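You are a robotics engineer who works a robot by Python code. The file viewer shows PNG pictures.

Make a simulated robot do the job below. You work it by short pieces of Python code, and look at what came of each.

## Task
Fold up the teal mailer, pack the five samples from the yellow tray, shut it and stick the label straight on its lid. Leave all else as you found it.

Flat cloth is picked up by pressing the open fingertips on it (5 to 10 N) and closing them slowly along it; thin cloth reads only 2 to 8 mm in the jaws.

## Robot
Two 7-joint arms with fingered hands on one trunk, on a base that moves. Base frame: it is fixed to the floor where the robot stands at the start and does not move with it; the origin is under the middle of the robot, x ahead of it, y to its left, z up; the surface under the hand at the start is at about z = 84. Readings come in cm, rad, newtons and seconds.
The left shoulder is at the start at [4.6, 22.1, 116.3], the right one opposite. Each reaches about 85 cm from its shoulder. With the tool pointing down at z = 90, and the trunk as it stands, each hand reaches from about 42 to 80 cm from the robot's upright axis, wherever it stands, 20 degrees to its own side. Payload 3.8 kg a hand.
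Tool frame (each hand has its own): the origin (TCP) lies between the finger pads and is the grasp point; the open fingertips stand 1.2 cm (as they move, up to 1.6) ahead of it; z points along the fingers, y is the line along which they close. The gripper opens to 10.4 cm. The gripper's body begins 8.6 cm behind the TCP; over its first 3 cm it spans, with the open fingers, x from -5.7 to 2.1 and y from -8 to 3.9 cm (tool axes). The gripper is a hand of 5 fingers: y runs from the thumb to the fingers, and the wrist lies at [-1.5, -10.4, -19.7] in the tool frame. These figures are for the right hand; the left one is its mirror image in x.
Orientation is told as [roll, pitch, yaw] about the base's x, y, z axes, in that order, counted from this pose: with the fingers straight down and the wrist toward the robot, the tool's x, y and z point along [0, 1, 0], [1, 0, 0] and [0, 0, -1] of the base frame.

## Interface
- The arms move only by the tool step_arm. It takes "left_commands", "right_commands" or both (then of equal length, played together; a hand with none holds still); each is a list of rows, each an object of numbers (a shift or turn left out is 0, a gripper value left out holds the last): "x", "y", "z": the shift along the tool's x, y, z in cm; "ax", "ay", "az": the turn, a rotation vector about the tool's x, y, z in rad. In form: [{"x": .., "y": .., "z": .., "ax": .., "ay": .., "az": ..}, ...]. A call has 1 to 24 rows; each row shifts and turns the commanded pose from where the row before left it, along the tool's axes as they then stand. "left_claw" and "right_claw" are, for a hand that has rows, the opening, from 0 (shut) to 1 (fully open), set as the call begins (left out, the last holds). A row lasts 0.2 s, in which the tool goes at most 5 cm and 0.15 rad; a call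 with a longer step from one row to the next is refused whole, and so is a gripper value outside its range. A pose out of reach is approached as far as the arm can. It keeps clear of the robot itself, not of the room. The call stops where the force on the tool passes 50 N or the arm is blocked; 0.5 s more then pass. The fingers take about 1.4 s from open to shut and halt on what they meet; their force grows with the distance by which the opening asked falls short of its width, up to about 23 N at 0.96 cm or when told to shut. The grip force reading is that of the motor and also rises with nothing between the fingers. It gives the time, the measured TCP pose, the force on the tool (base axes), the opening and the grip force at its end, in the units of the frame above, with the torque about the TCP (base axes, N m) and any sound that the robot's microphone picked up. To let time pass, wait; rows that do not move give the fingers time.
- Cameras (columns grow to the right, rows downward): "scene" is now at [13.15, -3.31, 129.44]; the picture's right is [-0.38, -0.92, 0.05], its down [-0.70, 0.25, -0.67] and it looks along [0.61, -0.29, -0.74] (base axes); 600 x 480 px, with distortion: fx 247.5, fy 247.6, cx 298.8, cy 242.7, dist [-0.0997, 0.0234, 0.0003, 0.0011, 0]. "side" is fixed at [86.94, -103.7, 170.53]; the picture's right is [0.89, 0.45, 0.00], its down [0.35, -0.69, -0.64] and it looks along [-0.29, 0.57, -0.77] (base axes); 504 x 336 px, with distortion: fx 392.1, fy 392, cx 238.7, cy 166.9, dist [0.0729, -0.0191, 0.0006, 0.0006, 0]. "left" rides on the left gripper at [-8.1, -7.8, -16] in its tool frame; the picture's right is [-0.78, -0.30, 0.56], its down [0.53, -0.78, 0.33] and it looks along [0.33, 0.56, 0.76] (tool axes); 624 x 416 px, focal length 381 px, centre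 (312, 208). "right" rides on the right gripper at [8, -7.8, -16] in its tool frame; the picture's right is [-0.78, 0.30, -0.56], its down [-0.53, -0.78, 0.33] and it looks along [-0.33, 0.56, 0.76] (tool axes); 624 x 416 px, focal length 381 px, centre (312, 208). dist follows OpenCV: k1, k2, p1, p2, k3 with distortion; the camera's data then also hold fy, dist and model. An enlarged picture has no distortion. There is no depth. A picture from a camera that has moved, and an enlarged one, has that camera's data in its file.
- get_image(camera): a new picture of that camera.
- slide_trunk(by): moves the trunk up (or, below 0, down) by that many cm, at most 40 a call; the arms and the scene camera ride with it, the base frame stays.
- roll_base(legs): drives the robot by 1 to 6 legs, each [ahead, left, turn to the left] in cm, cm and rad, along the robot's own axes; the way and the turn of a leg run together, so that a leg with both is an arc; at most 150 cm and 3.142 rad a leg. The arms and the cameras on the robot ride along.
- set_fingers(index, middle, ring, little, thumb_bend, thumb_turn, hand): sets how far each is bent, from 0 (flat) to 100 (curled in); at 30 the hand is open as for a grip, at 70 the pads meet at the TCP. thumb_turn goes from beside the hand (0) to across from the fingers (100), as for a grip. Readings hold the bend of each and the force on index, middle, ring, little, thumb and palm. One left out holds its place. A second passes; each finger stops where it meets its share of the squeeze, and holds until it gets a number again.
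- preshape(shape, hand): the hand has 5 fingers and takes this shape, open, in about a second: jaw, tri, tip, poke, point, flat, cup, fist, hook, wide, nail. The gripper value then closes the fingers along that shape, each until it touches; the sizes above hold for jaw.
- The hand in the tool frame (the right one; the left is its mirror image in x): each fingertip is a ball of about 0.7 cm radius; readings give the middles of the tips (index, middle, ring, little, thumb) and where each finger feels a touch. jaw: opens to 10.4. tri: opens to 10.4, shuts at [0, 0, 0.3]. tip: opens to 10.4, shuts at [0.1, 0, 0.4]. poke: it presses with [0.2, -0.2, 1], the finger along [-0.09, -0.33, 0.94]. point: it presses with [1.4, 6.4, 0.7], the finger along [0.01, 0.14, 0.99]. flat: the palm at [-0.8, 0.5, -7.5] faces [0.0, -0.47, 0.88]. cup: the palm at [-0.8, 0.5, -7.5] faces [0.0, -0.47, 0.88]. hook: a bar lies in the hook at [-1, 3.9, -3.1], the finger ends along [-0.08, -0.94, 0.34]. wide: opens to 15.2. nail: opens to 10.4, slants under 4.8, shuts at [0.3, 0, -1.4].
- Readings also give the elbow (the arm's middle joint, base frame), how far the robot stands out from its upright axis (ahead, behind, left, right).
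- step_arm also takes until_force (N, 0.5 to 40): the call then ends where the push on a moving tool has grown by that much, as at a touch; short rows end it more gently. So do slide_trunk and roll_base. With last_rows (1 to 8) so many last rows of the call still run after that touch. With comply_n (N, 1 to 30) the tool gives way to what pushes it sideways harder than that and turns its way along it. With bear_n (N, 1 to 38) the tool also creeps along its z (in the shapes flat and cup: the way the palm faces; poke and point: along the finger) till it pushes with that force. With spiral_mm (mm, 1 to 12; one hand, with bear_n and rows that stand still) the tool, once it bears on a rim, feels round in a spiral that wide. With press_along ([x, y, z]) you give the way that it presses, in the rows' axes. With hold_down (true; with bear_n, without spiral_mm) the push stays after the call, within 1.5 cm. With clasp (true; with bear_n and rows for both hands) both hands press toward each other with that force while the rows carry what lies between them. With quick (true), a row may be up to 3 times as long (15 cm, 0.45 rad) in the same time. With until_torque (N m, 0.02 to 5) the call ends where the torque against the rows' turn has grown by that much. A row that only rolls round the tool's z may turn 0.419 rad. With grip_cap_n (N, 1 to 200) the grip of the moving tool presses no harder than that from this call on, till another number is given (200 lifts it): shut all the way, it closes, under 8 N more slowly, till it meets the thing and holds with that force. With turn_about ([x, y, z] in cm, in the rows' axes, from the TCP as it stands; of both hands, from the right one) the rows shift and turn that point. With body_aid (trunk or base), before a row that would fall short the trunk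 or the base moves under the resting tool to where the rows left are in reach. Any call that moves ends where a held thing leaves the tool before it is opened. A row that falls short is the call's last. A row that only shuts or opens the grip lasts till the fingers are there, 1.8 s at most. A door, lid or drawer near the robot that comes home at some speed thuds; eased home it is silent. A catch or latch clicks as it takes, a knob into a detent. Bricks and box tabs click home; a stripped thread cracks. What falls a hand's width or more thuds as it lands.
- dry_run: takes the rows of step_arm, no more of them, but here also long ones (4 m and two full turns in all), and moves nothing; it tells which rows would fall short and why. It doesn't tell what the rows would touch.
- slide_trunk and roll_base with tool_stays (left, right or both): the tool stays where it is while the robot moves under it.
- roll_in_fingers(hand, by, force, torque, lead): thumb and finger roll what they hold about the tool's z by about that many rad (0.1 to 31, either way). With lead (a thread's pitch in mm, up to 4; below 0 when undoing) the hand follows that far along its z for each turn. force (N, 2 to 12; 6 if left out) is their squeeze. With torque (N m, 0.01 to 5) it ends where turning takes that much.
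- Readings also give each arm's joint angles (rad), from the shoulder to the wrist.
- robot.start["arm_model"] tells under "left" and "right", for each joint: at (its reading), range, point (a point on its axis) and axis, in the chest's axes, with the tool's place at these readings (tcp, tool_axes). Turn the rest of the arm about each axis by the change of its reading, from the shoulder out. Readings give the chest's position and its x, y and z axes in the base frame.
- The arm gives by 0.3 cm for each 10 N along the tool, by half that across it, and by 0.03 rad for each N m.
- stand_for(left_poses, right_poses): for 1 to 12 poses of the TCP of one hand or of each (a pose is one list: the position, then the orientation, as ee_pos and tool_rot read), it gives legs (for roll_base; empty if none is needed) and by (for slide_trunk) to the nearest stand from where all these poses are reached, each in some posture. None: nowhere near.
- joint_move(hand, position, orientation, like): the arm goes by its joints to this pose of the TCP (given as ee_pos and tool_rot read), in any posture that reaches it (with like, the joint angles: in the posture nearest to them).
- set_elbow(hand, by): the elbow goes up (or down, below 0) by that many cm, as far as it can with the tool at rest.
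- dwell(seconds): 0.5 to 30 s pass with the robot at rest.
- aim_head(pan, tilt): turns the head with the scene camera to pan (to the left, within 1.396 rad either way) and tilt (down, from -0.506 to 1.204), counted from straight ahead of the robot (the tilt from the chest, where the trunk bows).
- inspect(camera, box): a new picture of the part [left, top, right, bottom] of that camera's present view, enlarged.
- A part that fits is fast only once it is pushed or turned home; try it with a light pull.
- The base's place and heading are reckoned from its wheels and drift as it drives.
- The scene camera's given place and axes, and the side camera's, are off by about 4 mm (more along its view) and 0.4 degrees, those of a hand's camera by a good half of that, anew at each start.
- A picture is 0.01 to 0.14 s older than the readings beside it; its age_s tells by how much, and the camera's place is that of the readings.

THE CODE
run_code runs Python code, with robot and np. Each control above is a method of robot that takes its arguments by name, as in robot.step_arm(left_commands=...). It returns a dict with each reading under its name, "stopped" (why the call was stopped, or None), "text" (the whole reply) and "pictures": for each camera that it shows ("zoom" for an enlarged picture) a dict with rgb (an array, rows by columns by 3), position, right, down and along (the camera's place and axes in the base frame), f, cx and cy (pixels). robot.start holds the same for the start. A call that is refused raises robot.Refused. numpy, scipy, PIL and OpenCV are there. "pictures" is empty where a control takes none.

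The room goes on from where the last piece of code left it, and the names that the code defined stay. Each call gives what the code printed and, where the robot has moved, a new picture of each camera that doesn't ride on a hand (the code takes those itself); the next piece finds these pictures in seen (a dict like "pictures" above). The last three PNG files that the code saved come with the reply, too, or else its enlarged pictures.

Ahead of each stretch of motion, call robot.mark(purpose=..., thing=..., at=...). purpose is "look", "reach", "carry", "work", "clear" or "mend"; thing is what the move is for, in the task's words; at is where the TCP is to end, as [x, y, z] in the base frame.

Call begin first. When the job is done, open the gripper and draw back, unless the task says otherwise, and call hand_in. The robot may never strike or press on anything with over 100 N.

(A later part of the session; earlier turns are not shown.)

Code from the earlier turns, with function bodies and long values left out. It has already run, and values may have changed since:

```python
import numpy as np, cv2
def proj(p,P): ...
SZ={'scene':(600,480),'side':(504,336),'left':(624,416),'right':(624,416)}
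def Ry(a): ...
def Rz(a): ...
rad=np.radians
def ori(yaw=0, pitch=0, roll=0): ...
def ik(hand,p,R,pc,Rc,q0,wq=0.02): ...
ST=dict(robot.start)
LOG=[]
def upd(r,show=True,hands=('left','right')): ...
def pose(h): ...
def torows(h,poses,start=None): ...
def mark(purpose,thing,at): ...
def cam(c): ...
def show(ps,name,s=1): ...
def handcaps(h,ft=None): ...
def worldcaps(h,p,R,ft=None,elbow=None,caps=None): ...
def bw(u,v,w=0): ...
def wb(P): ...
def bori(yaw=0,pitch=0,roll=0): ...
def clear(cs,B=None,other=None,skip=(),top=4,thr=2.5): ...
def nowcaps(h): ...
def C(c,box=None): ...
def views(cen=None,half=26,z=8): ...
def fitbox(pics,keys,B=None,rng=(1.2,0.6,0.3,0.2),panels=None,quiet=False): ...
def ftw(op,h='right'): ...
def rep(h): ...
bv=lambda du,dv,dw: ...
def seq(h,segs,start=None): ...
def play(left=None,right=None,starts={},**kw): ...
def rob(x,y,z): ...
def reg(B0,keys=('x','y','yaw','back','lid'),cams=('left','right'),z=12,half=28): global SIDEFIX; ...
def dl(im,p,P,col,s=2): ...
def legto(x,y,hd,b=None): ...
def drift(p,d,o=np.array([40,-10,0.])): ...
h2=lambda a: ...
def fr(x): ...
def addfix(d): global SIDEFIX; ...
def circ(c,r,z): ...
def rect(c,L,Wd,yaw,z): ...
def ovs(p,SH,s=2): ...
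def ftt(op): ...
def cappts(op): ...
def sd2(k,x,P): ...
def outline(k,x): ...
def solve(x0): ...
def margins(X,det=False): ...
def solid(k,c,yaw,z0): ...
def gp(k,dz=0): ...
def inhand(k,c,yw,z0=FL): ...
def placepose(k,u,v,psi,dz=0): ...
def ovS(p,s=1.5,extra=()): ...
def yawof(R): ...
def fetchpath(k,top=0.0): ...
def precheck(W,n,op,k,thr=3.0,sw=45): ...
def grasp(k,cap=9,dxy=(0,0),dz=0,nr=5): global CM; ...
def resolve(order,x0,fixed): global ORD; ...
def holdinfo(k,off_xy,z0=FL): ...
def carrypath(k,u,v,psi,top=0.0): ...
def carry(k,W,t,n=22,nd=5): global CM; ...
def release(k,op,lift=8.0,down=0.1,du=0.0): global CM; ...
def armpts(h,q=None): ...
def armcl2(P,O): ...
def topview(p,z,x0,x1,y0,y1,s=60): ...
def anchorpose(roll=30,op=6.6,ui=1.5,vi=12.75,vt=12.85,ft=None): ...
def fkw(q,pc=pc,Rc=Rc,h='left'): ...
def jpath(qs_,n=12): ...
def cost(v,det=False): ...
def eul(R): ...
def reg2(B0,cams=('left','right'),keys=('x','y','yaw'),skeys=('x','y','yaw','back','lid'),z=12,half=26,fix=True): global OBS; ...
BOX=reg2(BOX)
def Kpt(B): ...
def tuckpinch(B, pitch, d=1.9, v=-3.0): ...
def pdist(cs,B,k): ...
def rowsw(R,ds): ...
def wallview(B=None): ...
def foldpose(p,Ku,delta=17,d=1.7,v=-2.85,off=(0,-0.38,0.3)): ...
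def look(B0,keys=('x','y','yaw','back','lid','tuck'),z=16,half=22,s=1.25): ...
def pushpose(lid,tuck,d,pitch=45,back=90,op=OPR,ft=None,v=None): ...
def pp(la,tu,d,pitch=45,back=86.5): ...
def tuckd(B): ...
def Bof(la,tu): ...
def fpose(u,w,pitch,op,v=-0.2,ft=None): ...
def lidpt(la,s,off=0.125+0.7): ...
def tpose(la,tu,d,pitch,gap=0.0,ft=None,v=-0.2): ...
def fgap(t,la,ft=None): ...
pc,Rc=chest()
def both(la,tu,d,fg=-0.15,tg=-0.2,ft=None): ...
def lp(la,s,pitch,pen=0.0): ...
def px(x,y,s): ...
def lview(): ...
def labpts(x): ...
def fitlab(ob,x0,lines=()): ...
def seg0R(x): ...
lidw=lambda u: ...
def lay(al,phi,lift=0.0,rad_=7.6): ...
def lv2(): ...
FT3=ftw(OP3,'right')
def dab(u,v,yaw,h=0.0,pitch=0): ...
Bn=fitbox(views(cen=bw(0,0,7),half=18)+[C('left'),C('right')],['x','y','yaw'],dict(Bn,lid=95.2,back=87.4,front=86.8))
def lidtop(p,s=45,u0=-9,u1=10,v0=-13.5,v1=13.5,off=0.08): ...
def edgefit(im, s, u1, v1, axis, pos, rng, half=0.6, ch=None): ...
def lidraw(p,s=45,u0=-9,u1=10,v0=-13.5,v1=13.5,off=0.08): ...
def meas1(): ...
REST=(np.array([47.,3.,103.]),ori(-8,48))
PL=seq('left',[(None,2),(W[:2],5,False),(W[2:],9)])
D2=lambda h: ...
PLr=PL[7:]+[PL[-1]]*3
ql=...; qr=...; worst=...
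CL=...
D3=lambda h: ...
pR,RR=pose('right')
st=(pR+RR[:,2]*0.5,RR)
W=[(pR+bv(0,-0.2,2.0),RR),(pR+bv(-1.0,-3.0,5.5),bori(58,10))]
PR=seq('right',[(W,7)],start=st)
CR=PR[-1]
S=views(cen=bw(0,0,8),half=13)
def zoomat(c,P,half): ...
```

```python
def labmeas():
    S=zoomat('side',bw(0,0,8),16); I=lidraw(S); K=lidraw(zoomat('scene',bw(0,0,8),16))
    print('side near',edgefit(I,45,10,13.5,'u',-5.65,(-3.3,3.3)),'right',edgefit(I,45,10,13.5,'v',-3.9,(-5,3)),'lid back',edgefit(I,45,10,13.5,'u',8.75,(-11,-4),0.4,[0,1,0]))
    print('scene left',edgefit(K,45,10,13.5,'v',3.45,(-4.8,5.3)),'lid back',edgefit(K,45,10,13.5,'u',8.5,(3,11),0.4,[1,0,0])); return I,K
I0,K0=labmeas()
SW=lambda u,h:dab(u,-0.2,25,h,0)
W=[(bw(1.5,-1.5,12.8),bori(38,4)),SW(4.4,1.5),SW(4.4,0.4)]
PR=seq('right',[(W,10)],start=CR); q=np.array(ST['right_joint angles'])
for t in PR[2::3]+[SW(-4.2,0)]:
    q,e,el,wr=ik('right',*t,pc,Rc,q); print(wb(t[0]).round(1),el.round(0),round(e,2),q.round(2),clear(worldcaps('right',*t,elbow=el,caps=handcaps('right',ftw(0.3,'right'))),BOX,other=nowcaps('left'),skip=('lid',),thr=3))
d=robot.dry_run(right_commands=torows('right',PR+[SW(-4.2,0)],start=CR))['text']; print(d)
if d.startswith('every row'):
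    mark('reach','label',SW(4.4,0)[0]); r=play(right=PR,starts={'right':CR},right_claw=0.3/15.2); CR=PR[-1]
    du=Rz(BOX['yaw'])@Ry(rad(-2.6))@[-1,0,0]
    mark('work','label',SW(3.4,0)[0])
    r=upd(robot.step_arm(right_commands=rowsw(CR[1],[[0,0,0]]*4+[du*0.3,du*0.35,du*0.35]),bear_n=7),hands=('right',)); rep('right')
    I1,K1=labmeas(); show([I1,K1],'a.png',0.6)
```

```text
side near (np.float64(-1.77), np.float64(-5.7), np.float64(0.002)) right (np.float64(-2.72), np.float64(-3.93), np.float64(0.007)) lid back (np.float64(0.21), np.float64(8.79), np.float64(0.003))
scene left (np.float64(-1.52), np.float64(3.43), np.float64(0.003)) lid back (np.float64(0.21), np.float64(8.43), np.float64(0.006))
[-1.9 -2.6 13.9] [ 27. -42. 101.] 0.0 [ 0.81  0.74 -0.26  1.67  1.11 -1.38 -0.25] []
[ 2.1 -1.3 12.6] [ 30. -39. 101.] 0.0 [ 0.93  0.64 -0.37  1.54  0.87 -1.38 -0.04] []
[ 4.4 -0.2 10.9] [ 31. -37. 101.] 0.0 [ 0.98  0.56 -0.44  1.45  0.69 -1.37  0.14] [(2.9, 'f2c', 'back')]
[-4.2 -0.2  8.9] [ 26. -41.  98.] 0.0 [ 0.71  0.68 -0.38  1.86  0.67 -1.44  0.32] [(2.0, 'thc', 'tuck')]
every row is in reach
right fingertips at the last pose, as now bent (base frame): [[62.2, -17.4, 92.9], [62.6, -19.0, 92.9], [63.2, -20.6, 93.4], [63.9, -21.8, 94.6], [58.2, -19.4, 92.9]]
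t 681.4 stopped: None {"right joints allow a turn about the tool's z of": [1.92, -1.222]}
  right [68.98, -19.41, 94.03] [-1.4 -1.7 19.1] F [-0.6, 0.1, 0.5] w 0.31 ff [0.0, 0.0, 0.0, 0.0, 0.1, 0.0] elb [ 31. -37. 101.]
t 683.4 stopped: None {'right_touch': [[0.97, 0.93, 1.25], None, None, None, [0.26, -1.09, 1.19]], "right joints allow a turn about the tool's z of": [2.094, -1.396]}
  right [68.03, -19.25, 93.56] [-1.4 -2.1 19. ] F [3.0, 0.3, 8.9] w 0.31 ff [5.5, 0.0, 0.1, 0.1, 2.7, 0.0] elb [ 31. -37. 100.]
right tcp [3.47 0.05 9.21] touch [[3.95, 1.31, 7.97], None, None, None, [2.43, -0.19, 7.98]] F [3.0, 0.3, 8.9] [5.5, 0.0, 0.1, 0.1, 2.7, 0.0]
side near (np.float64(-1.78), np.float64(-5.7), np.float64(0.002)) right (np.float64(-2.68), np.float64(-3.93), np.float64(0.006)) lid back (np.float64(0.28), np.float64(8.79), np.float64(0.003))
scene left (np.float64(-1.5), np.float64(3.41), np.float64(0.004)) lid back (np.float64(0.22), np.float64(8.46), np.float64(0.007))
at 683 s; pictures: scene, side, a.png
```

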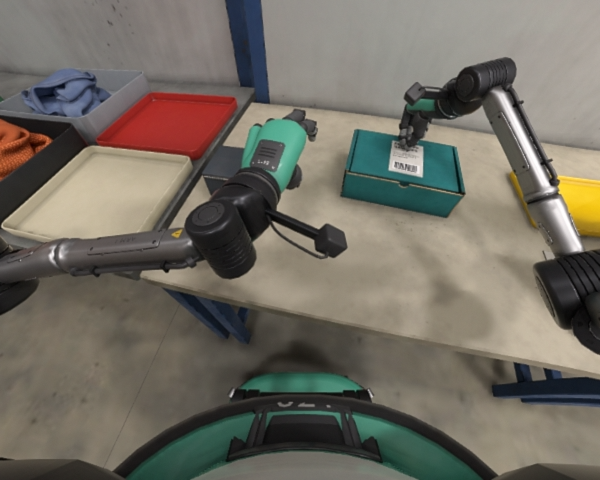

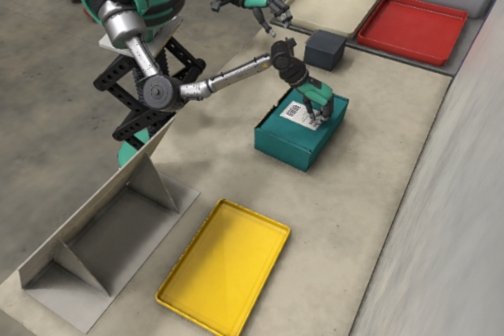

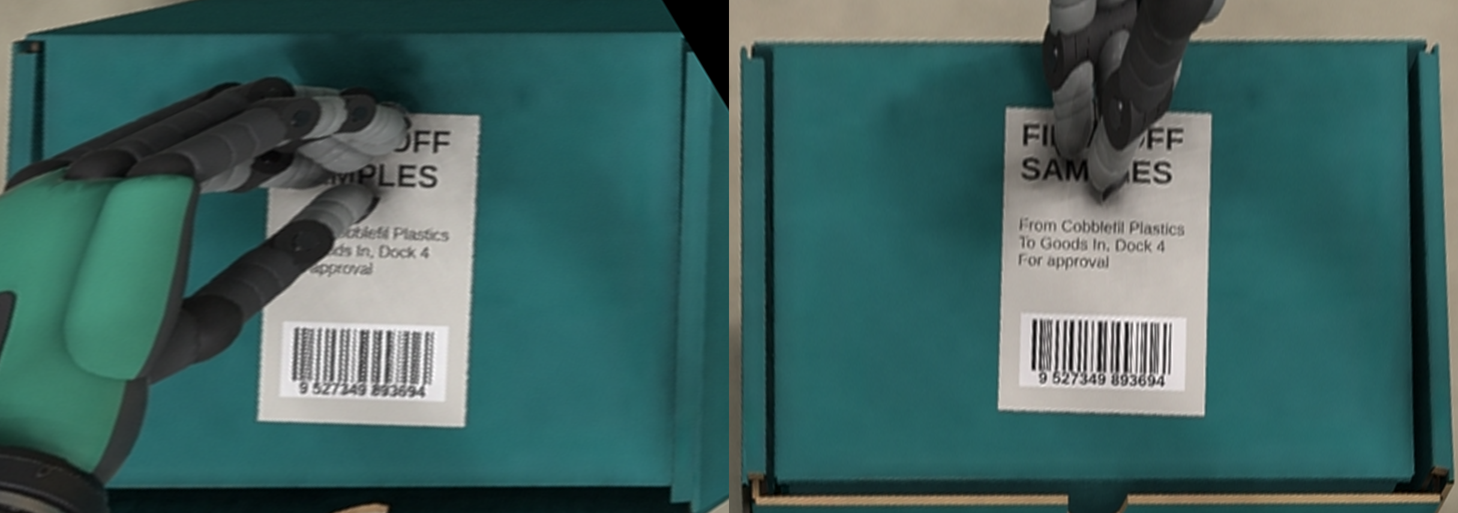

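```python
ds=[du*0.75+bv(0,-0.2,0)]*3+[du*0.85]*6+[[0,0,0]]
mark('work','label',pose('right')[0]+np.sum(ds,0))
r=upd(robot.step_arm(right_commands=rowsw(CR[1],ds),bear_n=8),hands=('right',)); rep('right')
I1,K1=labmeas(); show([I1,K1],'a.png',0.6)
pR,RR=pose('right'); st=(pR+RR[:,2]*0.4,RR)
RESTR=(np.array([48.,-22.,105.]),ori(14,42))
PR=seq('right',[([(pR+[-0.2,0,2.5],RR),(pR+[-3.5,-0.8,7.5],bori(23,14)),RESTR],13)],start=st); q=np.array(ST['right_joint angles'])
for t in PR[1::2]+[PR[-1]]:
    q,e,el,wr=ik('right',*t,pc,Rc,q); print(t[0].round(1),el.round(0),round(e,2),q.round(2),clear(worldcaps('right',*t,elbow=el,caps=handcaps('right',ftw(10.4,'right'))),BOX,other=nowcaps('left'),thr=3))
print(robot.dry_run(right_commands=torows('right',PR,start=st))['text'])
```

```text
t 685.9 stopped: None {'right_touch': [[0.99, 1.13, 1.18], None, None, None, [0.29, -1.14, 1.16]], "right joints allow a turn about the tool's z of": [1.222, -2.443]}
  right [60.84, -19.13, 93.31] [-1.4 -2.3 19. ] F [3.6, -0.7, 10.3] w 0.27 ff [6.6, 0.0, 0.0, 0.1, 3.3, 0.0] elb [ 26. -42.  99.]
right tcp [-3.69 -0.61  8.96] touch [[-3.04, 0.76, 7.8], None, None, None, [-4.79, -0.84, 7.75]] F [3.6, -0.7, 10.3] [6.6, 0.0, 0.0, 0.1, 3.3, 0.0]
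side near (np.float64(-1.76), np.float64(-5.71), np.float64(0.005)) right (np.float64(-2.68), np.float64(-3.94), np.float64(0.009)) lid back (np.float64(0.24), np.float64(8.79), np.float64(0.002))
scene left (np.float64(-1.52), np.float64(3.41), np.float64(0.003)) lid back (np.float64(0.24), np.float64(8.44), np.float64(0.005))
[ 60.7 -19.1  95.4] [ 27. -41.  99.] 0.0 [ 0.77  0.71 -0.39  1.85  0.71 -1.47  0.32] [(1.6, 'thc', 'front'), (2.1, 'f1c', 'lid'), (2.5, 'thc', 'tuck')]
[ 59.3 -19.4  98.7] [ 26. -42.  99.] 0.0 [ 0.71  0.75 -0.31  1.99  0.71 -1.45  0.38] []
[ 56.5 -20.1 101.5] [ 22. -45.  99.] 0.0 [ 0.54  0.83 -0.16  2.2   0.68 -1.38  0.46] []
[ 53.5 -20.8 103.4] [ 18. -46.  97.] 0.0 [ 0.29  0.82  0.04  2.4   0.59 -1.28  0.49] []
[ 50.9 -21.4 104.6] [ 14. -40.  91.] 0.82 [ 0.16  0.51  0.2   2.51  0.5  -1.29  0.24] []
[ 48.9 -21.8 105. ] [ 14. -26.  87.] 3.19 [ 0.23  0.01  0.35  2.51  0.51 -1.4  -0.25] []
[ 48. -22. 105.] [ 15. -18.  88.] 4.08 [ 0.31 -0.26  0.47  2.51  0.51 -1.48 -0.52] []
right hand would fall short: row 10, 11, 12, 13 (row 10: joint 4 at its end (1 is at the shoulder); short by 0.9 cm and 0.035 rad; the last pose is in reach with the trunk moved by 10.0 cm; with body_aid the robot looks for a place from which the rows are in reach)
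right fingertips at the last pose, as now bent (base frame): [[48.8, -21.1, 105.4], [49.1, -22.8, 105.3], [49.3, -24.5, 105.6], [49.0, -26.0, 106.6], [47.5, -22.1, 104.3]]
at 686 s; pictures: scene, side, a.png
```

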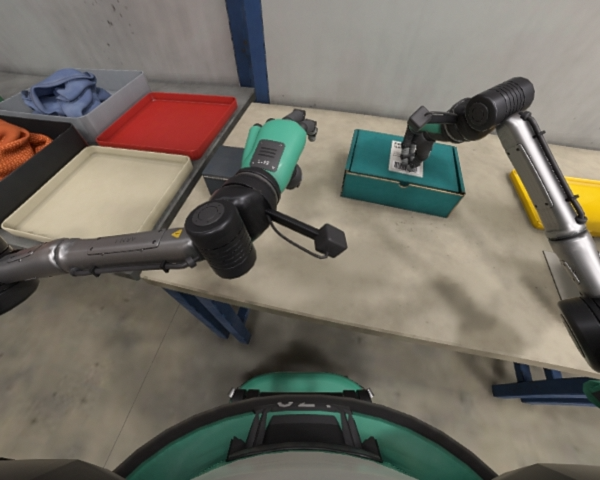

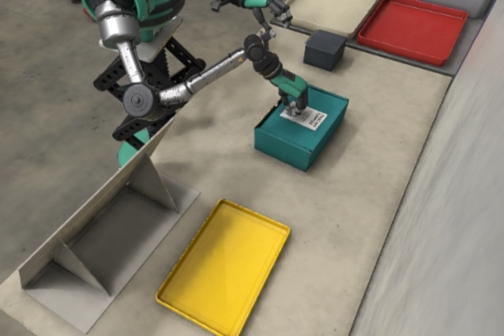

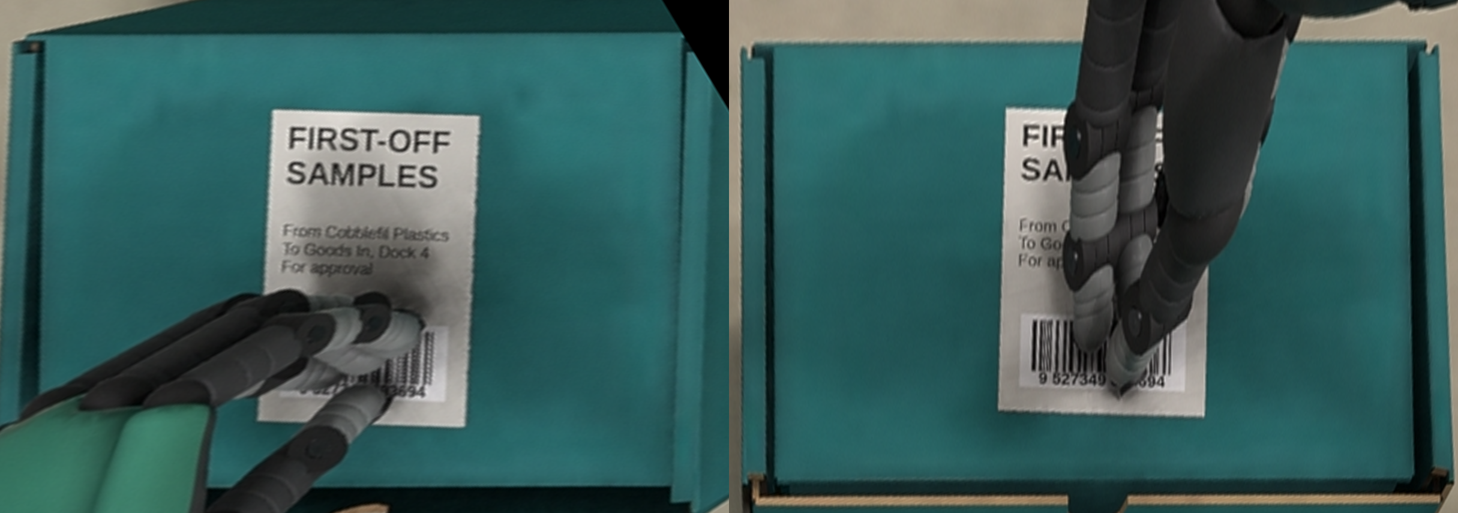

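```python
RESTR=(np.array([54.,-20.,107.]),ori(22,22))
PR=seq('right',[([(pR+[-0.2,0,2.5],RR),(pR+[-2.8,-0.3,8],bori(26,10)),RESTR],11)],start=st); q=np.array(ST['right_joint angles']); bad=False
for t in PR[3::2]+[PR[-1]]:
    q,e,el,wr=ik('right',*t,pc,Rc,q); c_=clear(worldcaps('right',*t,elbow=el,caps=handcaps('right',ftw(15,'right'))),BOX,other=nowcaps('left'),thr=3); print(t[0].round(1),el.round(0),round(e,2),q.round(2),c_); bad|=any(x[0]<1.5 for x in c_)
d=robot.dry_run(right_commands=torows('right',PR,start=st))['text']; print(d)
if d.startswith('every row') and not bad:
    mark('clear','label',RESTR[0])
    r=play(right=PR[:3],starts={'right':st})
    r=play(right=PR[3:],left=[CL]*8,starts={'right':PR[2],'left':CL},right_claw=1.0,left_claw=1.0); CR=PR[-1]
    V=views(cen=bw(0,0,6),half=17); show(V,'a.png',1.3); I1,K1=labmeas()
    Bn=fitbox(V+[C('left'),C('right')],['x','y','yaw','back','lid','front'],Bn)
    show([C('left'),C('right')],'c.png',1.15)
```

```text
[ 60.  -19.2  97.9] [ 27. -42. 100.] 0.0 [ 0.76  0.73 -0.35  1.92  0.73 -1.48  0.33] []
[ 58.  -19.4 101.3] [ 25. -43. 100.] 0.0 [ 0.71  0.78 -0.26  2.05  0.77 -1.48  0.37] []
[ 56.2 -19.7 104.3] [ 24. -44. 100.] 0.0 [ 0.63  0.81 -0.14  2.17  0.79 -1.44  0.38] []
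[ 54.6 -19.9 106.2] [ 23. -45.  99.] 0.0 [ 0.56  0.83 -0.05  2.26  0.81 -1.41  0.38] []
[ 54. -20. 107.] [ 22. -45.  99.] 0.0 [ 0.53  0.83 -0.01  2.3   0.81 -1.4   0.38] []
every row is in reach
right fingertips at the last pose, as now bent (base frame): [[54.7, -19.0, 106.9], [55.3, -20.6, 106.8], [55.8, -22.2, 107.2], [56.1, -23.6, 108.4], [53.3, -20.2, 106.3]]
t 687.0 stopped: None {"right joints allow a turn about the tool's z of": [1.047, -2.443]}
  right [60.44, -19.0, 96.09] [-1.2 -2.  18.8] F [-0.3, -0.1, 0.1] w 0.39 ff [0.1, 0.0, 0.0, 0.0, 0.0, 0.1] elb [ 28. -41.  99.]
  off target right [-0.1   0.13 -0.26]
t 689.1 stopped: None {"left joints allow a turn about the tool's z of": [1.396, -1.571], "right joints allow a turn about the tool's z of": [0.873, -3.665]}
  left [46.98, 2.81, 102.72] [ -0.3 -47.8  -7.7] F [1.0, 0.2, -0.3] w 10.29 ff [0.0, 0.0, 0.0, 0.0, 0.0, 0.1] elb [ 19.  39. 104.]
  right [53.96, -19.87, 106.92] [ -0.2 -21.1  22.2] F [-0.3, 0.7, -0.3] w 15.21 ff [0.1, 0.1, 0.1, 0.0, 0.0, 0.0] elb [ 22. -45. 100.]
  off target left [-0.02 -0.19 -0.28]
side near (np.float64(-1.76), np.float64(-5.71), np.float64(0.002)) right (np.float64(-2.7), np.float64(-3.93), np.float64(0.007)) lid back (np.float64(0.31), np.float64(8.78), np.float64(0.002))
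scene left (np.float64(-1.51), np.float64(3.41), np.float64(0.003)) lid back (np.float64(0.17), np.float64(8.43), np.float64(0.006))
{'x': 64.5, 'y': -18.88, 'yaw': -5.95, 'back': 88.46, 'lid': 93.92, 'front': 87.39} n 846 med 0.064
at 689 s; pictures: scene, side, a.png, c.png
```

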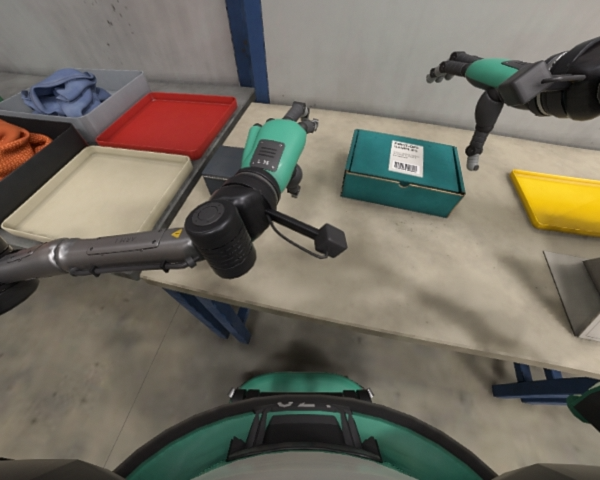

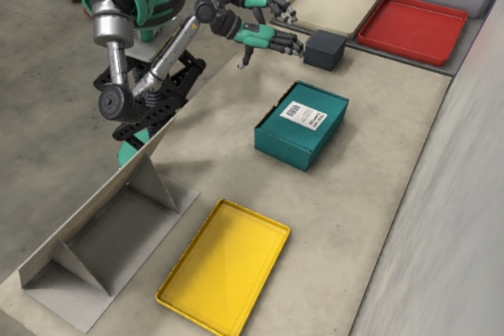

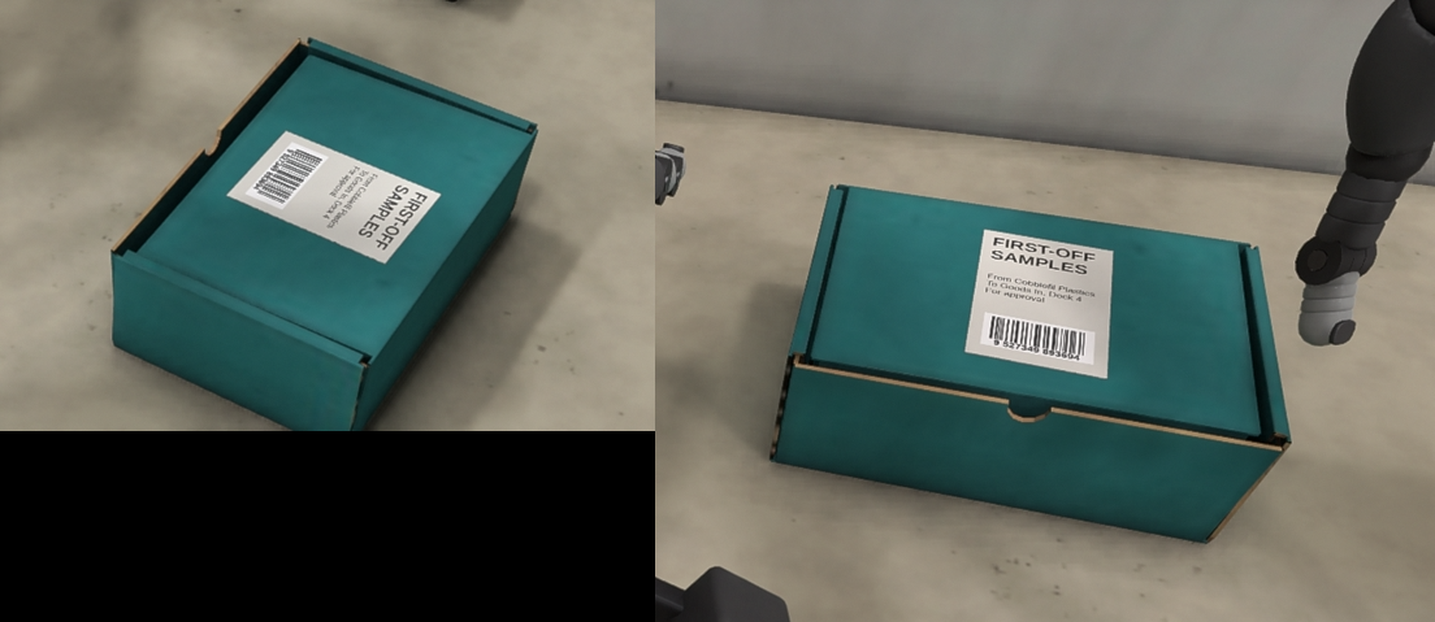

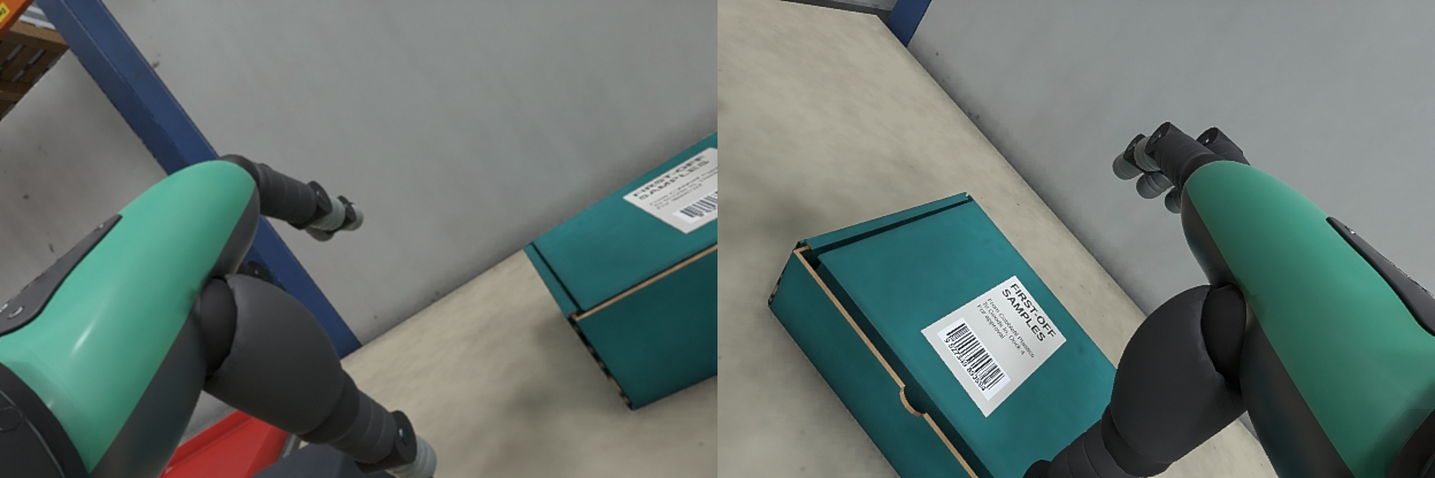

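```python
a=robot.start['pictures']['side']['rgb']; b=cam('side')['rgb']
show([a,b],'a.png',1.45); show([zoomat('side',np.array([65,-67,85.]),22),zoomat('side',np.array([58,21,88.]),14)],'b.png',1.3)
print(max(np.linalg.norm(l[h+'_force']) for l in LOG for h in('left','right')))
```

```text
37.96142779190477
at 689 s; pictures: a.png, b.png
```

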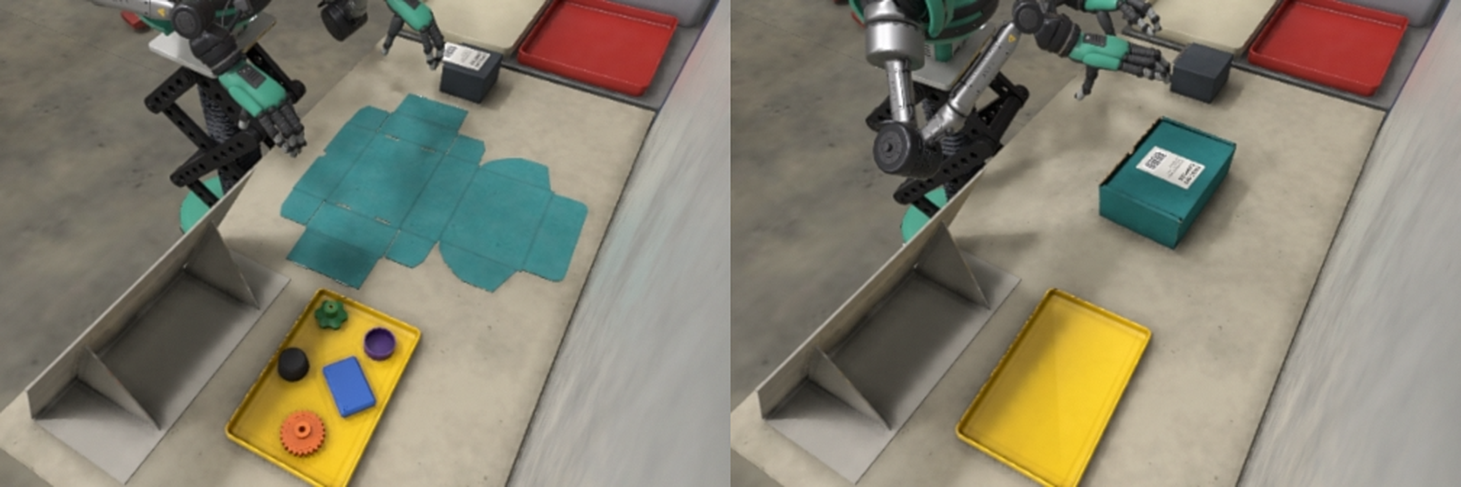

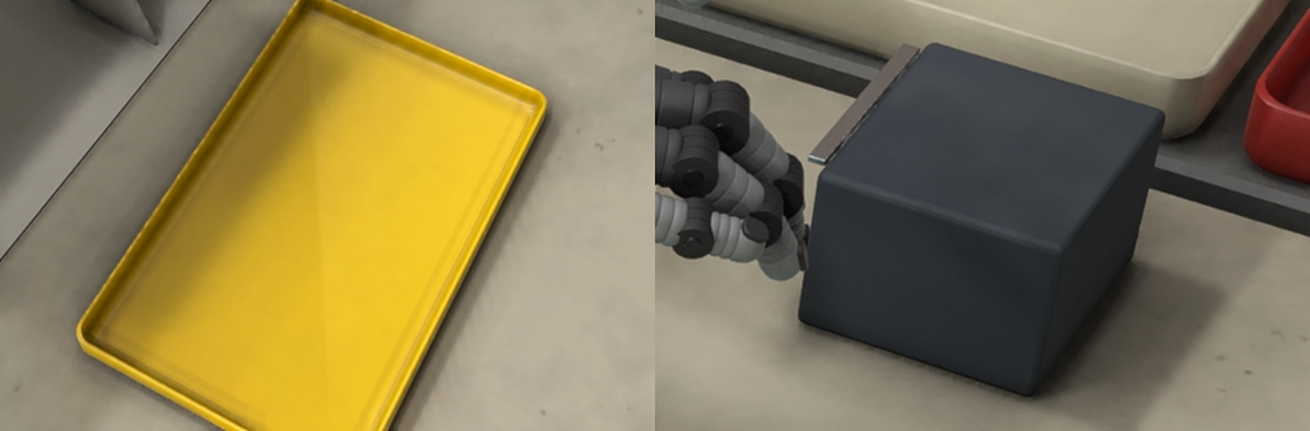

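Request:
hand_in()

```text
Handed in.
```

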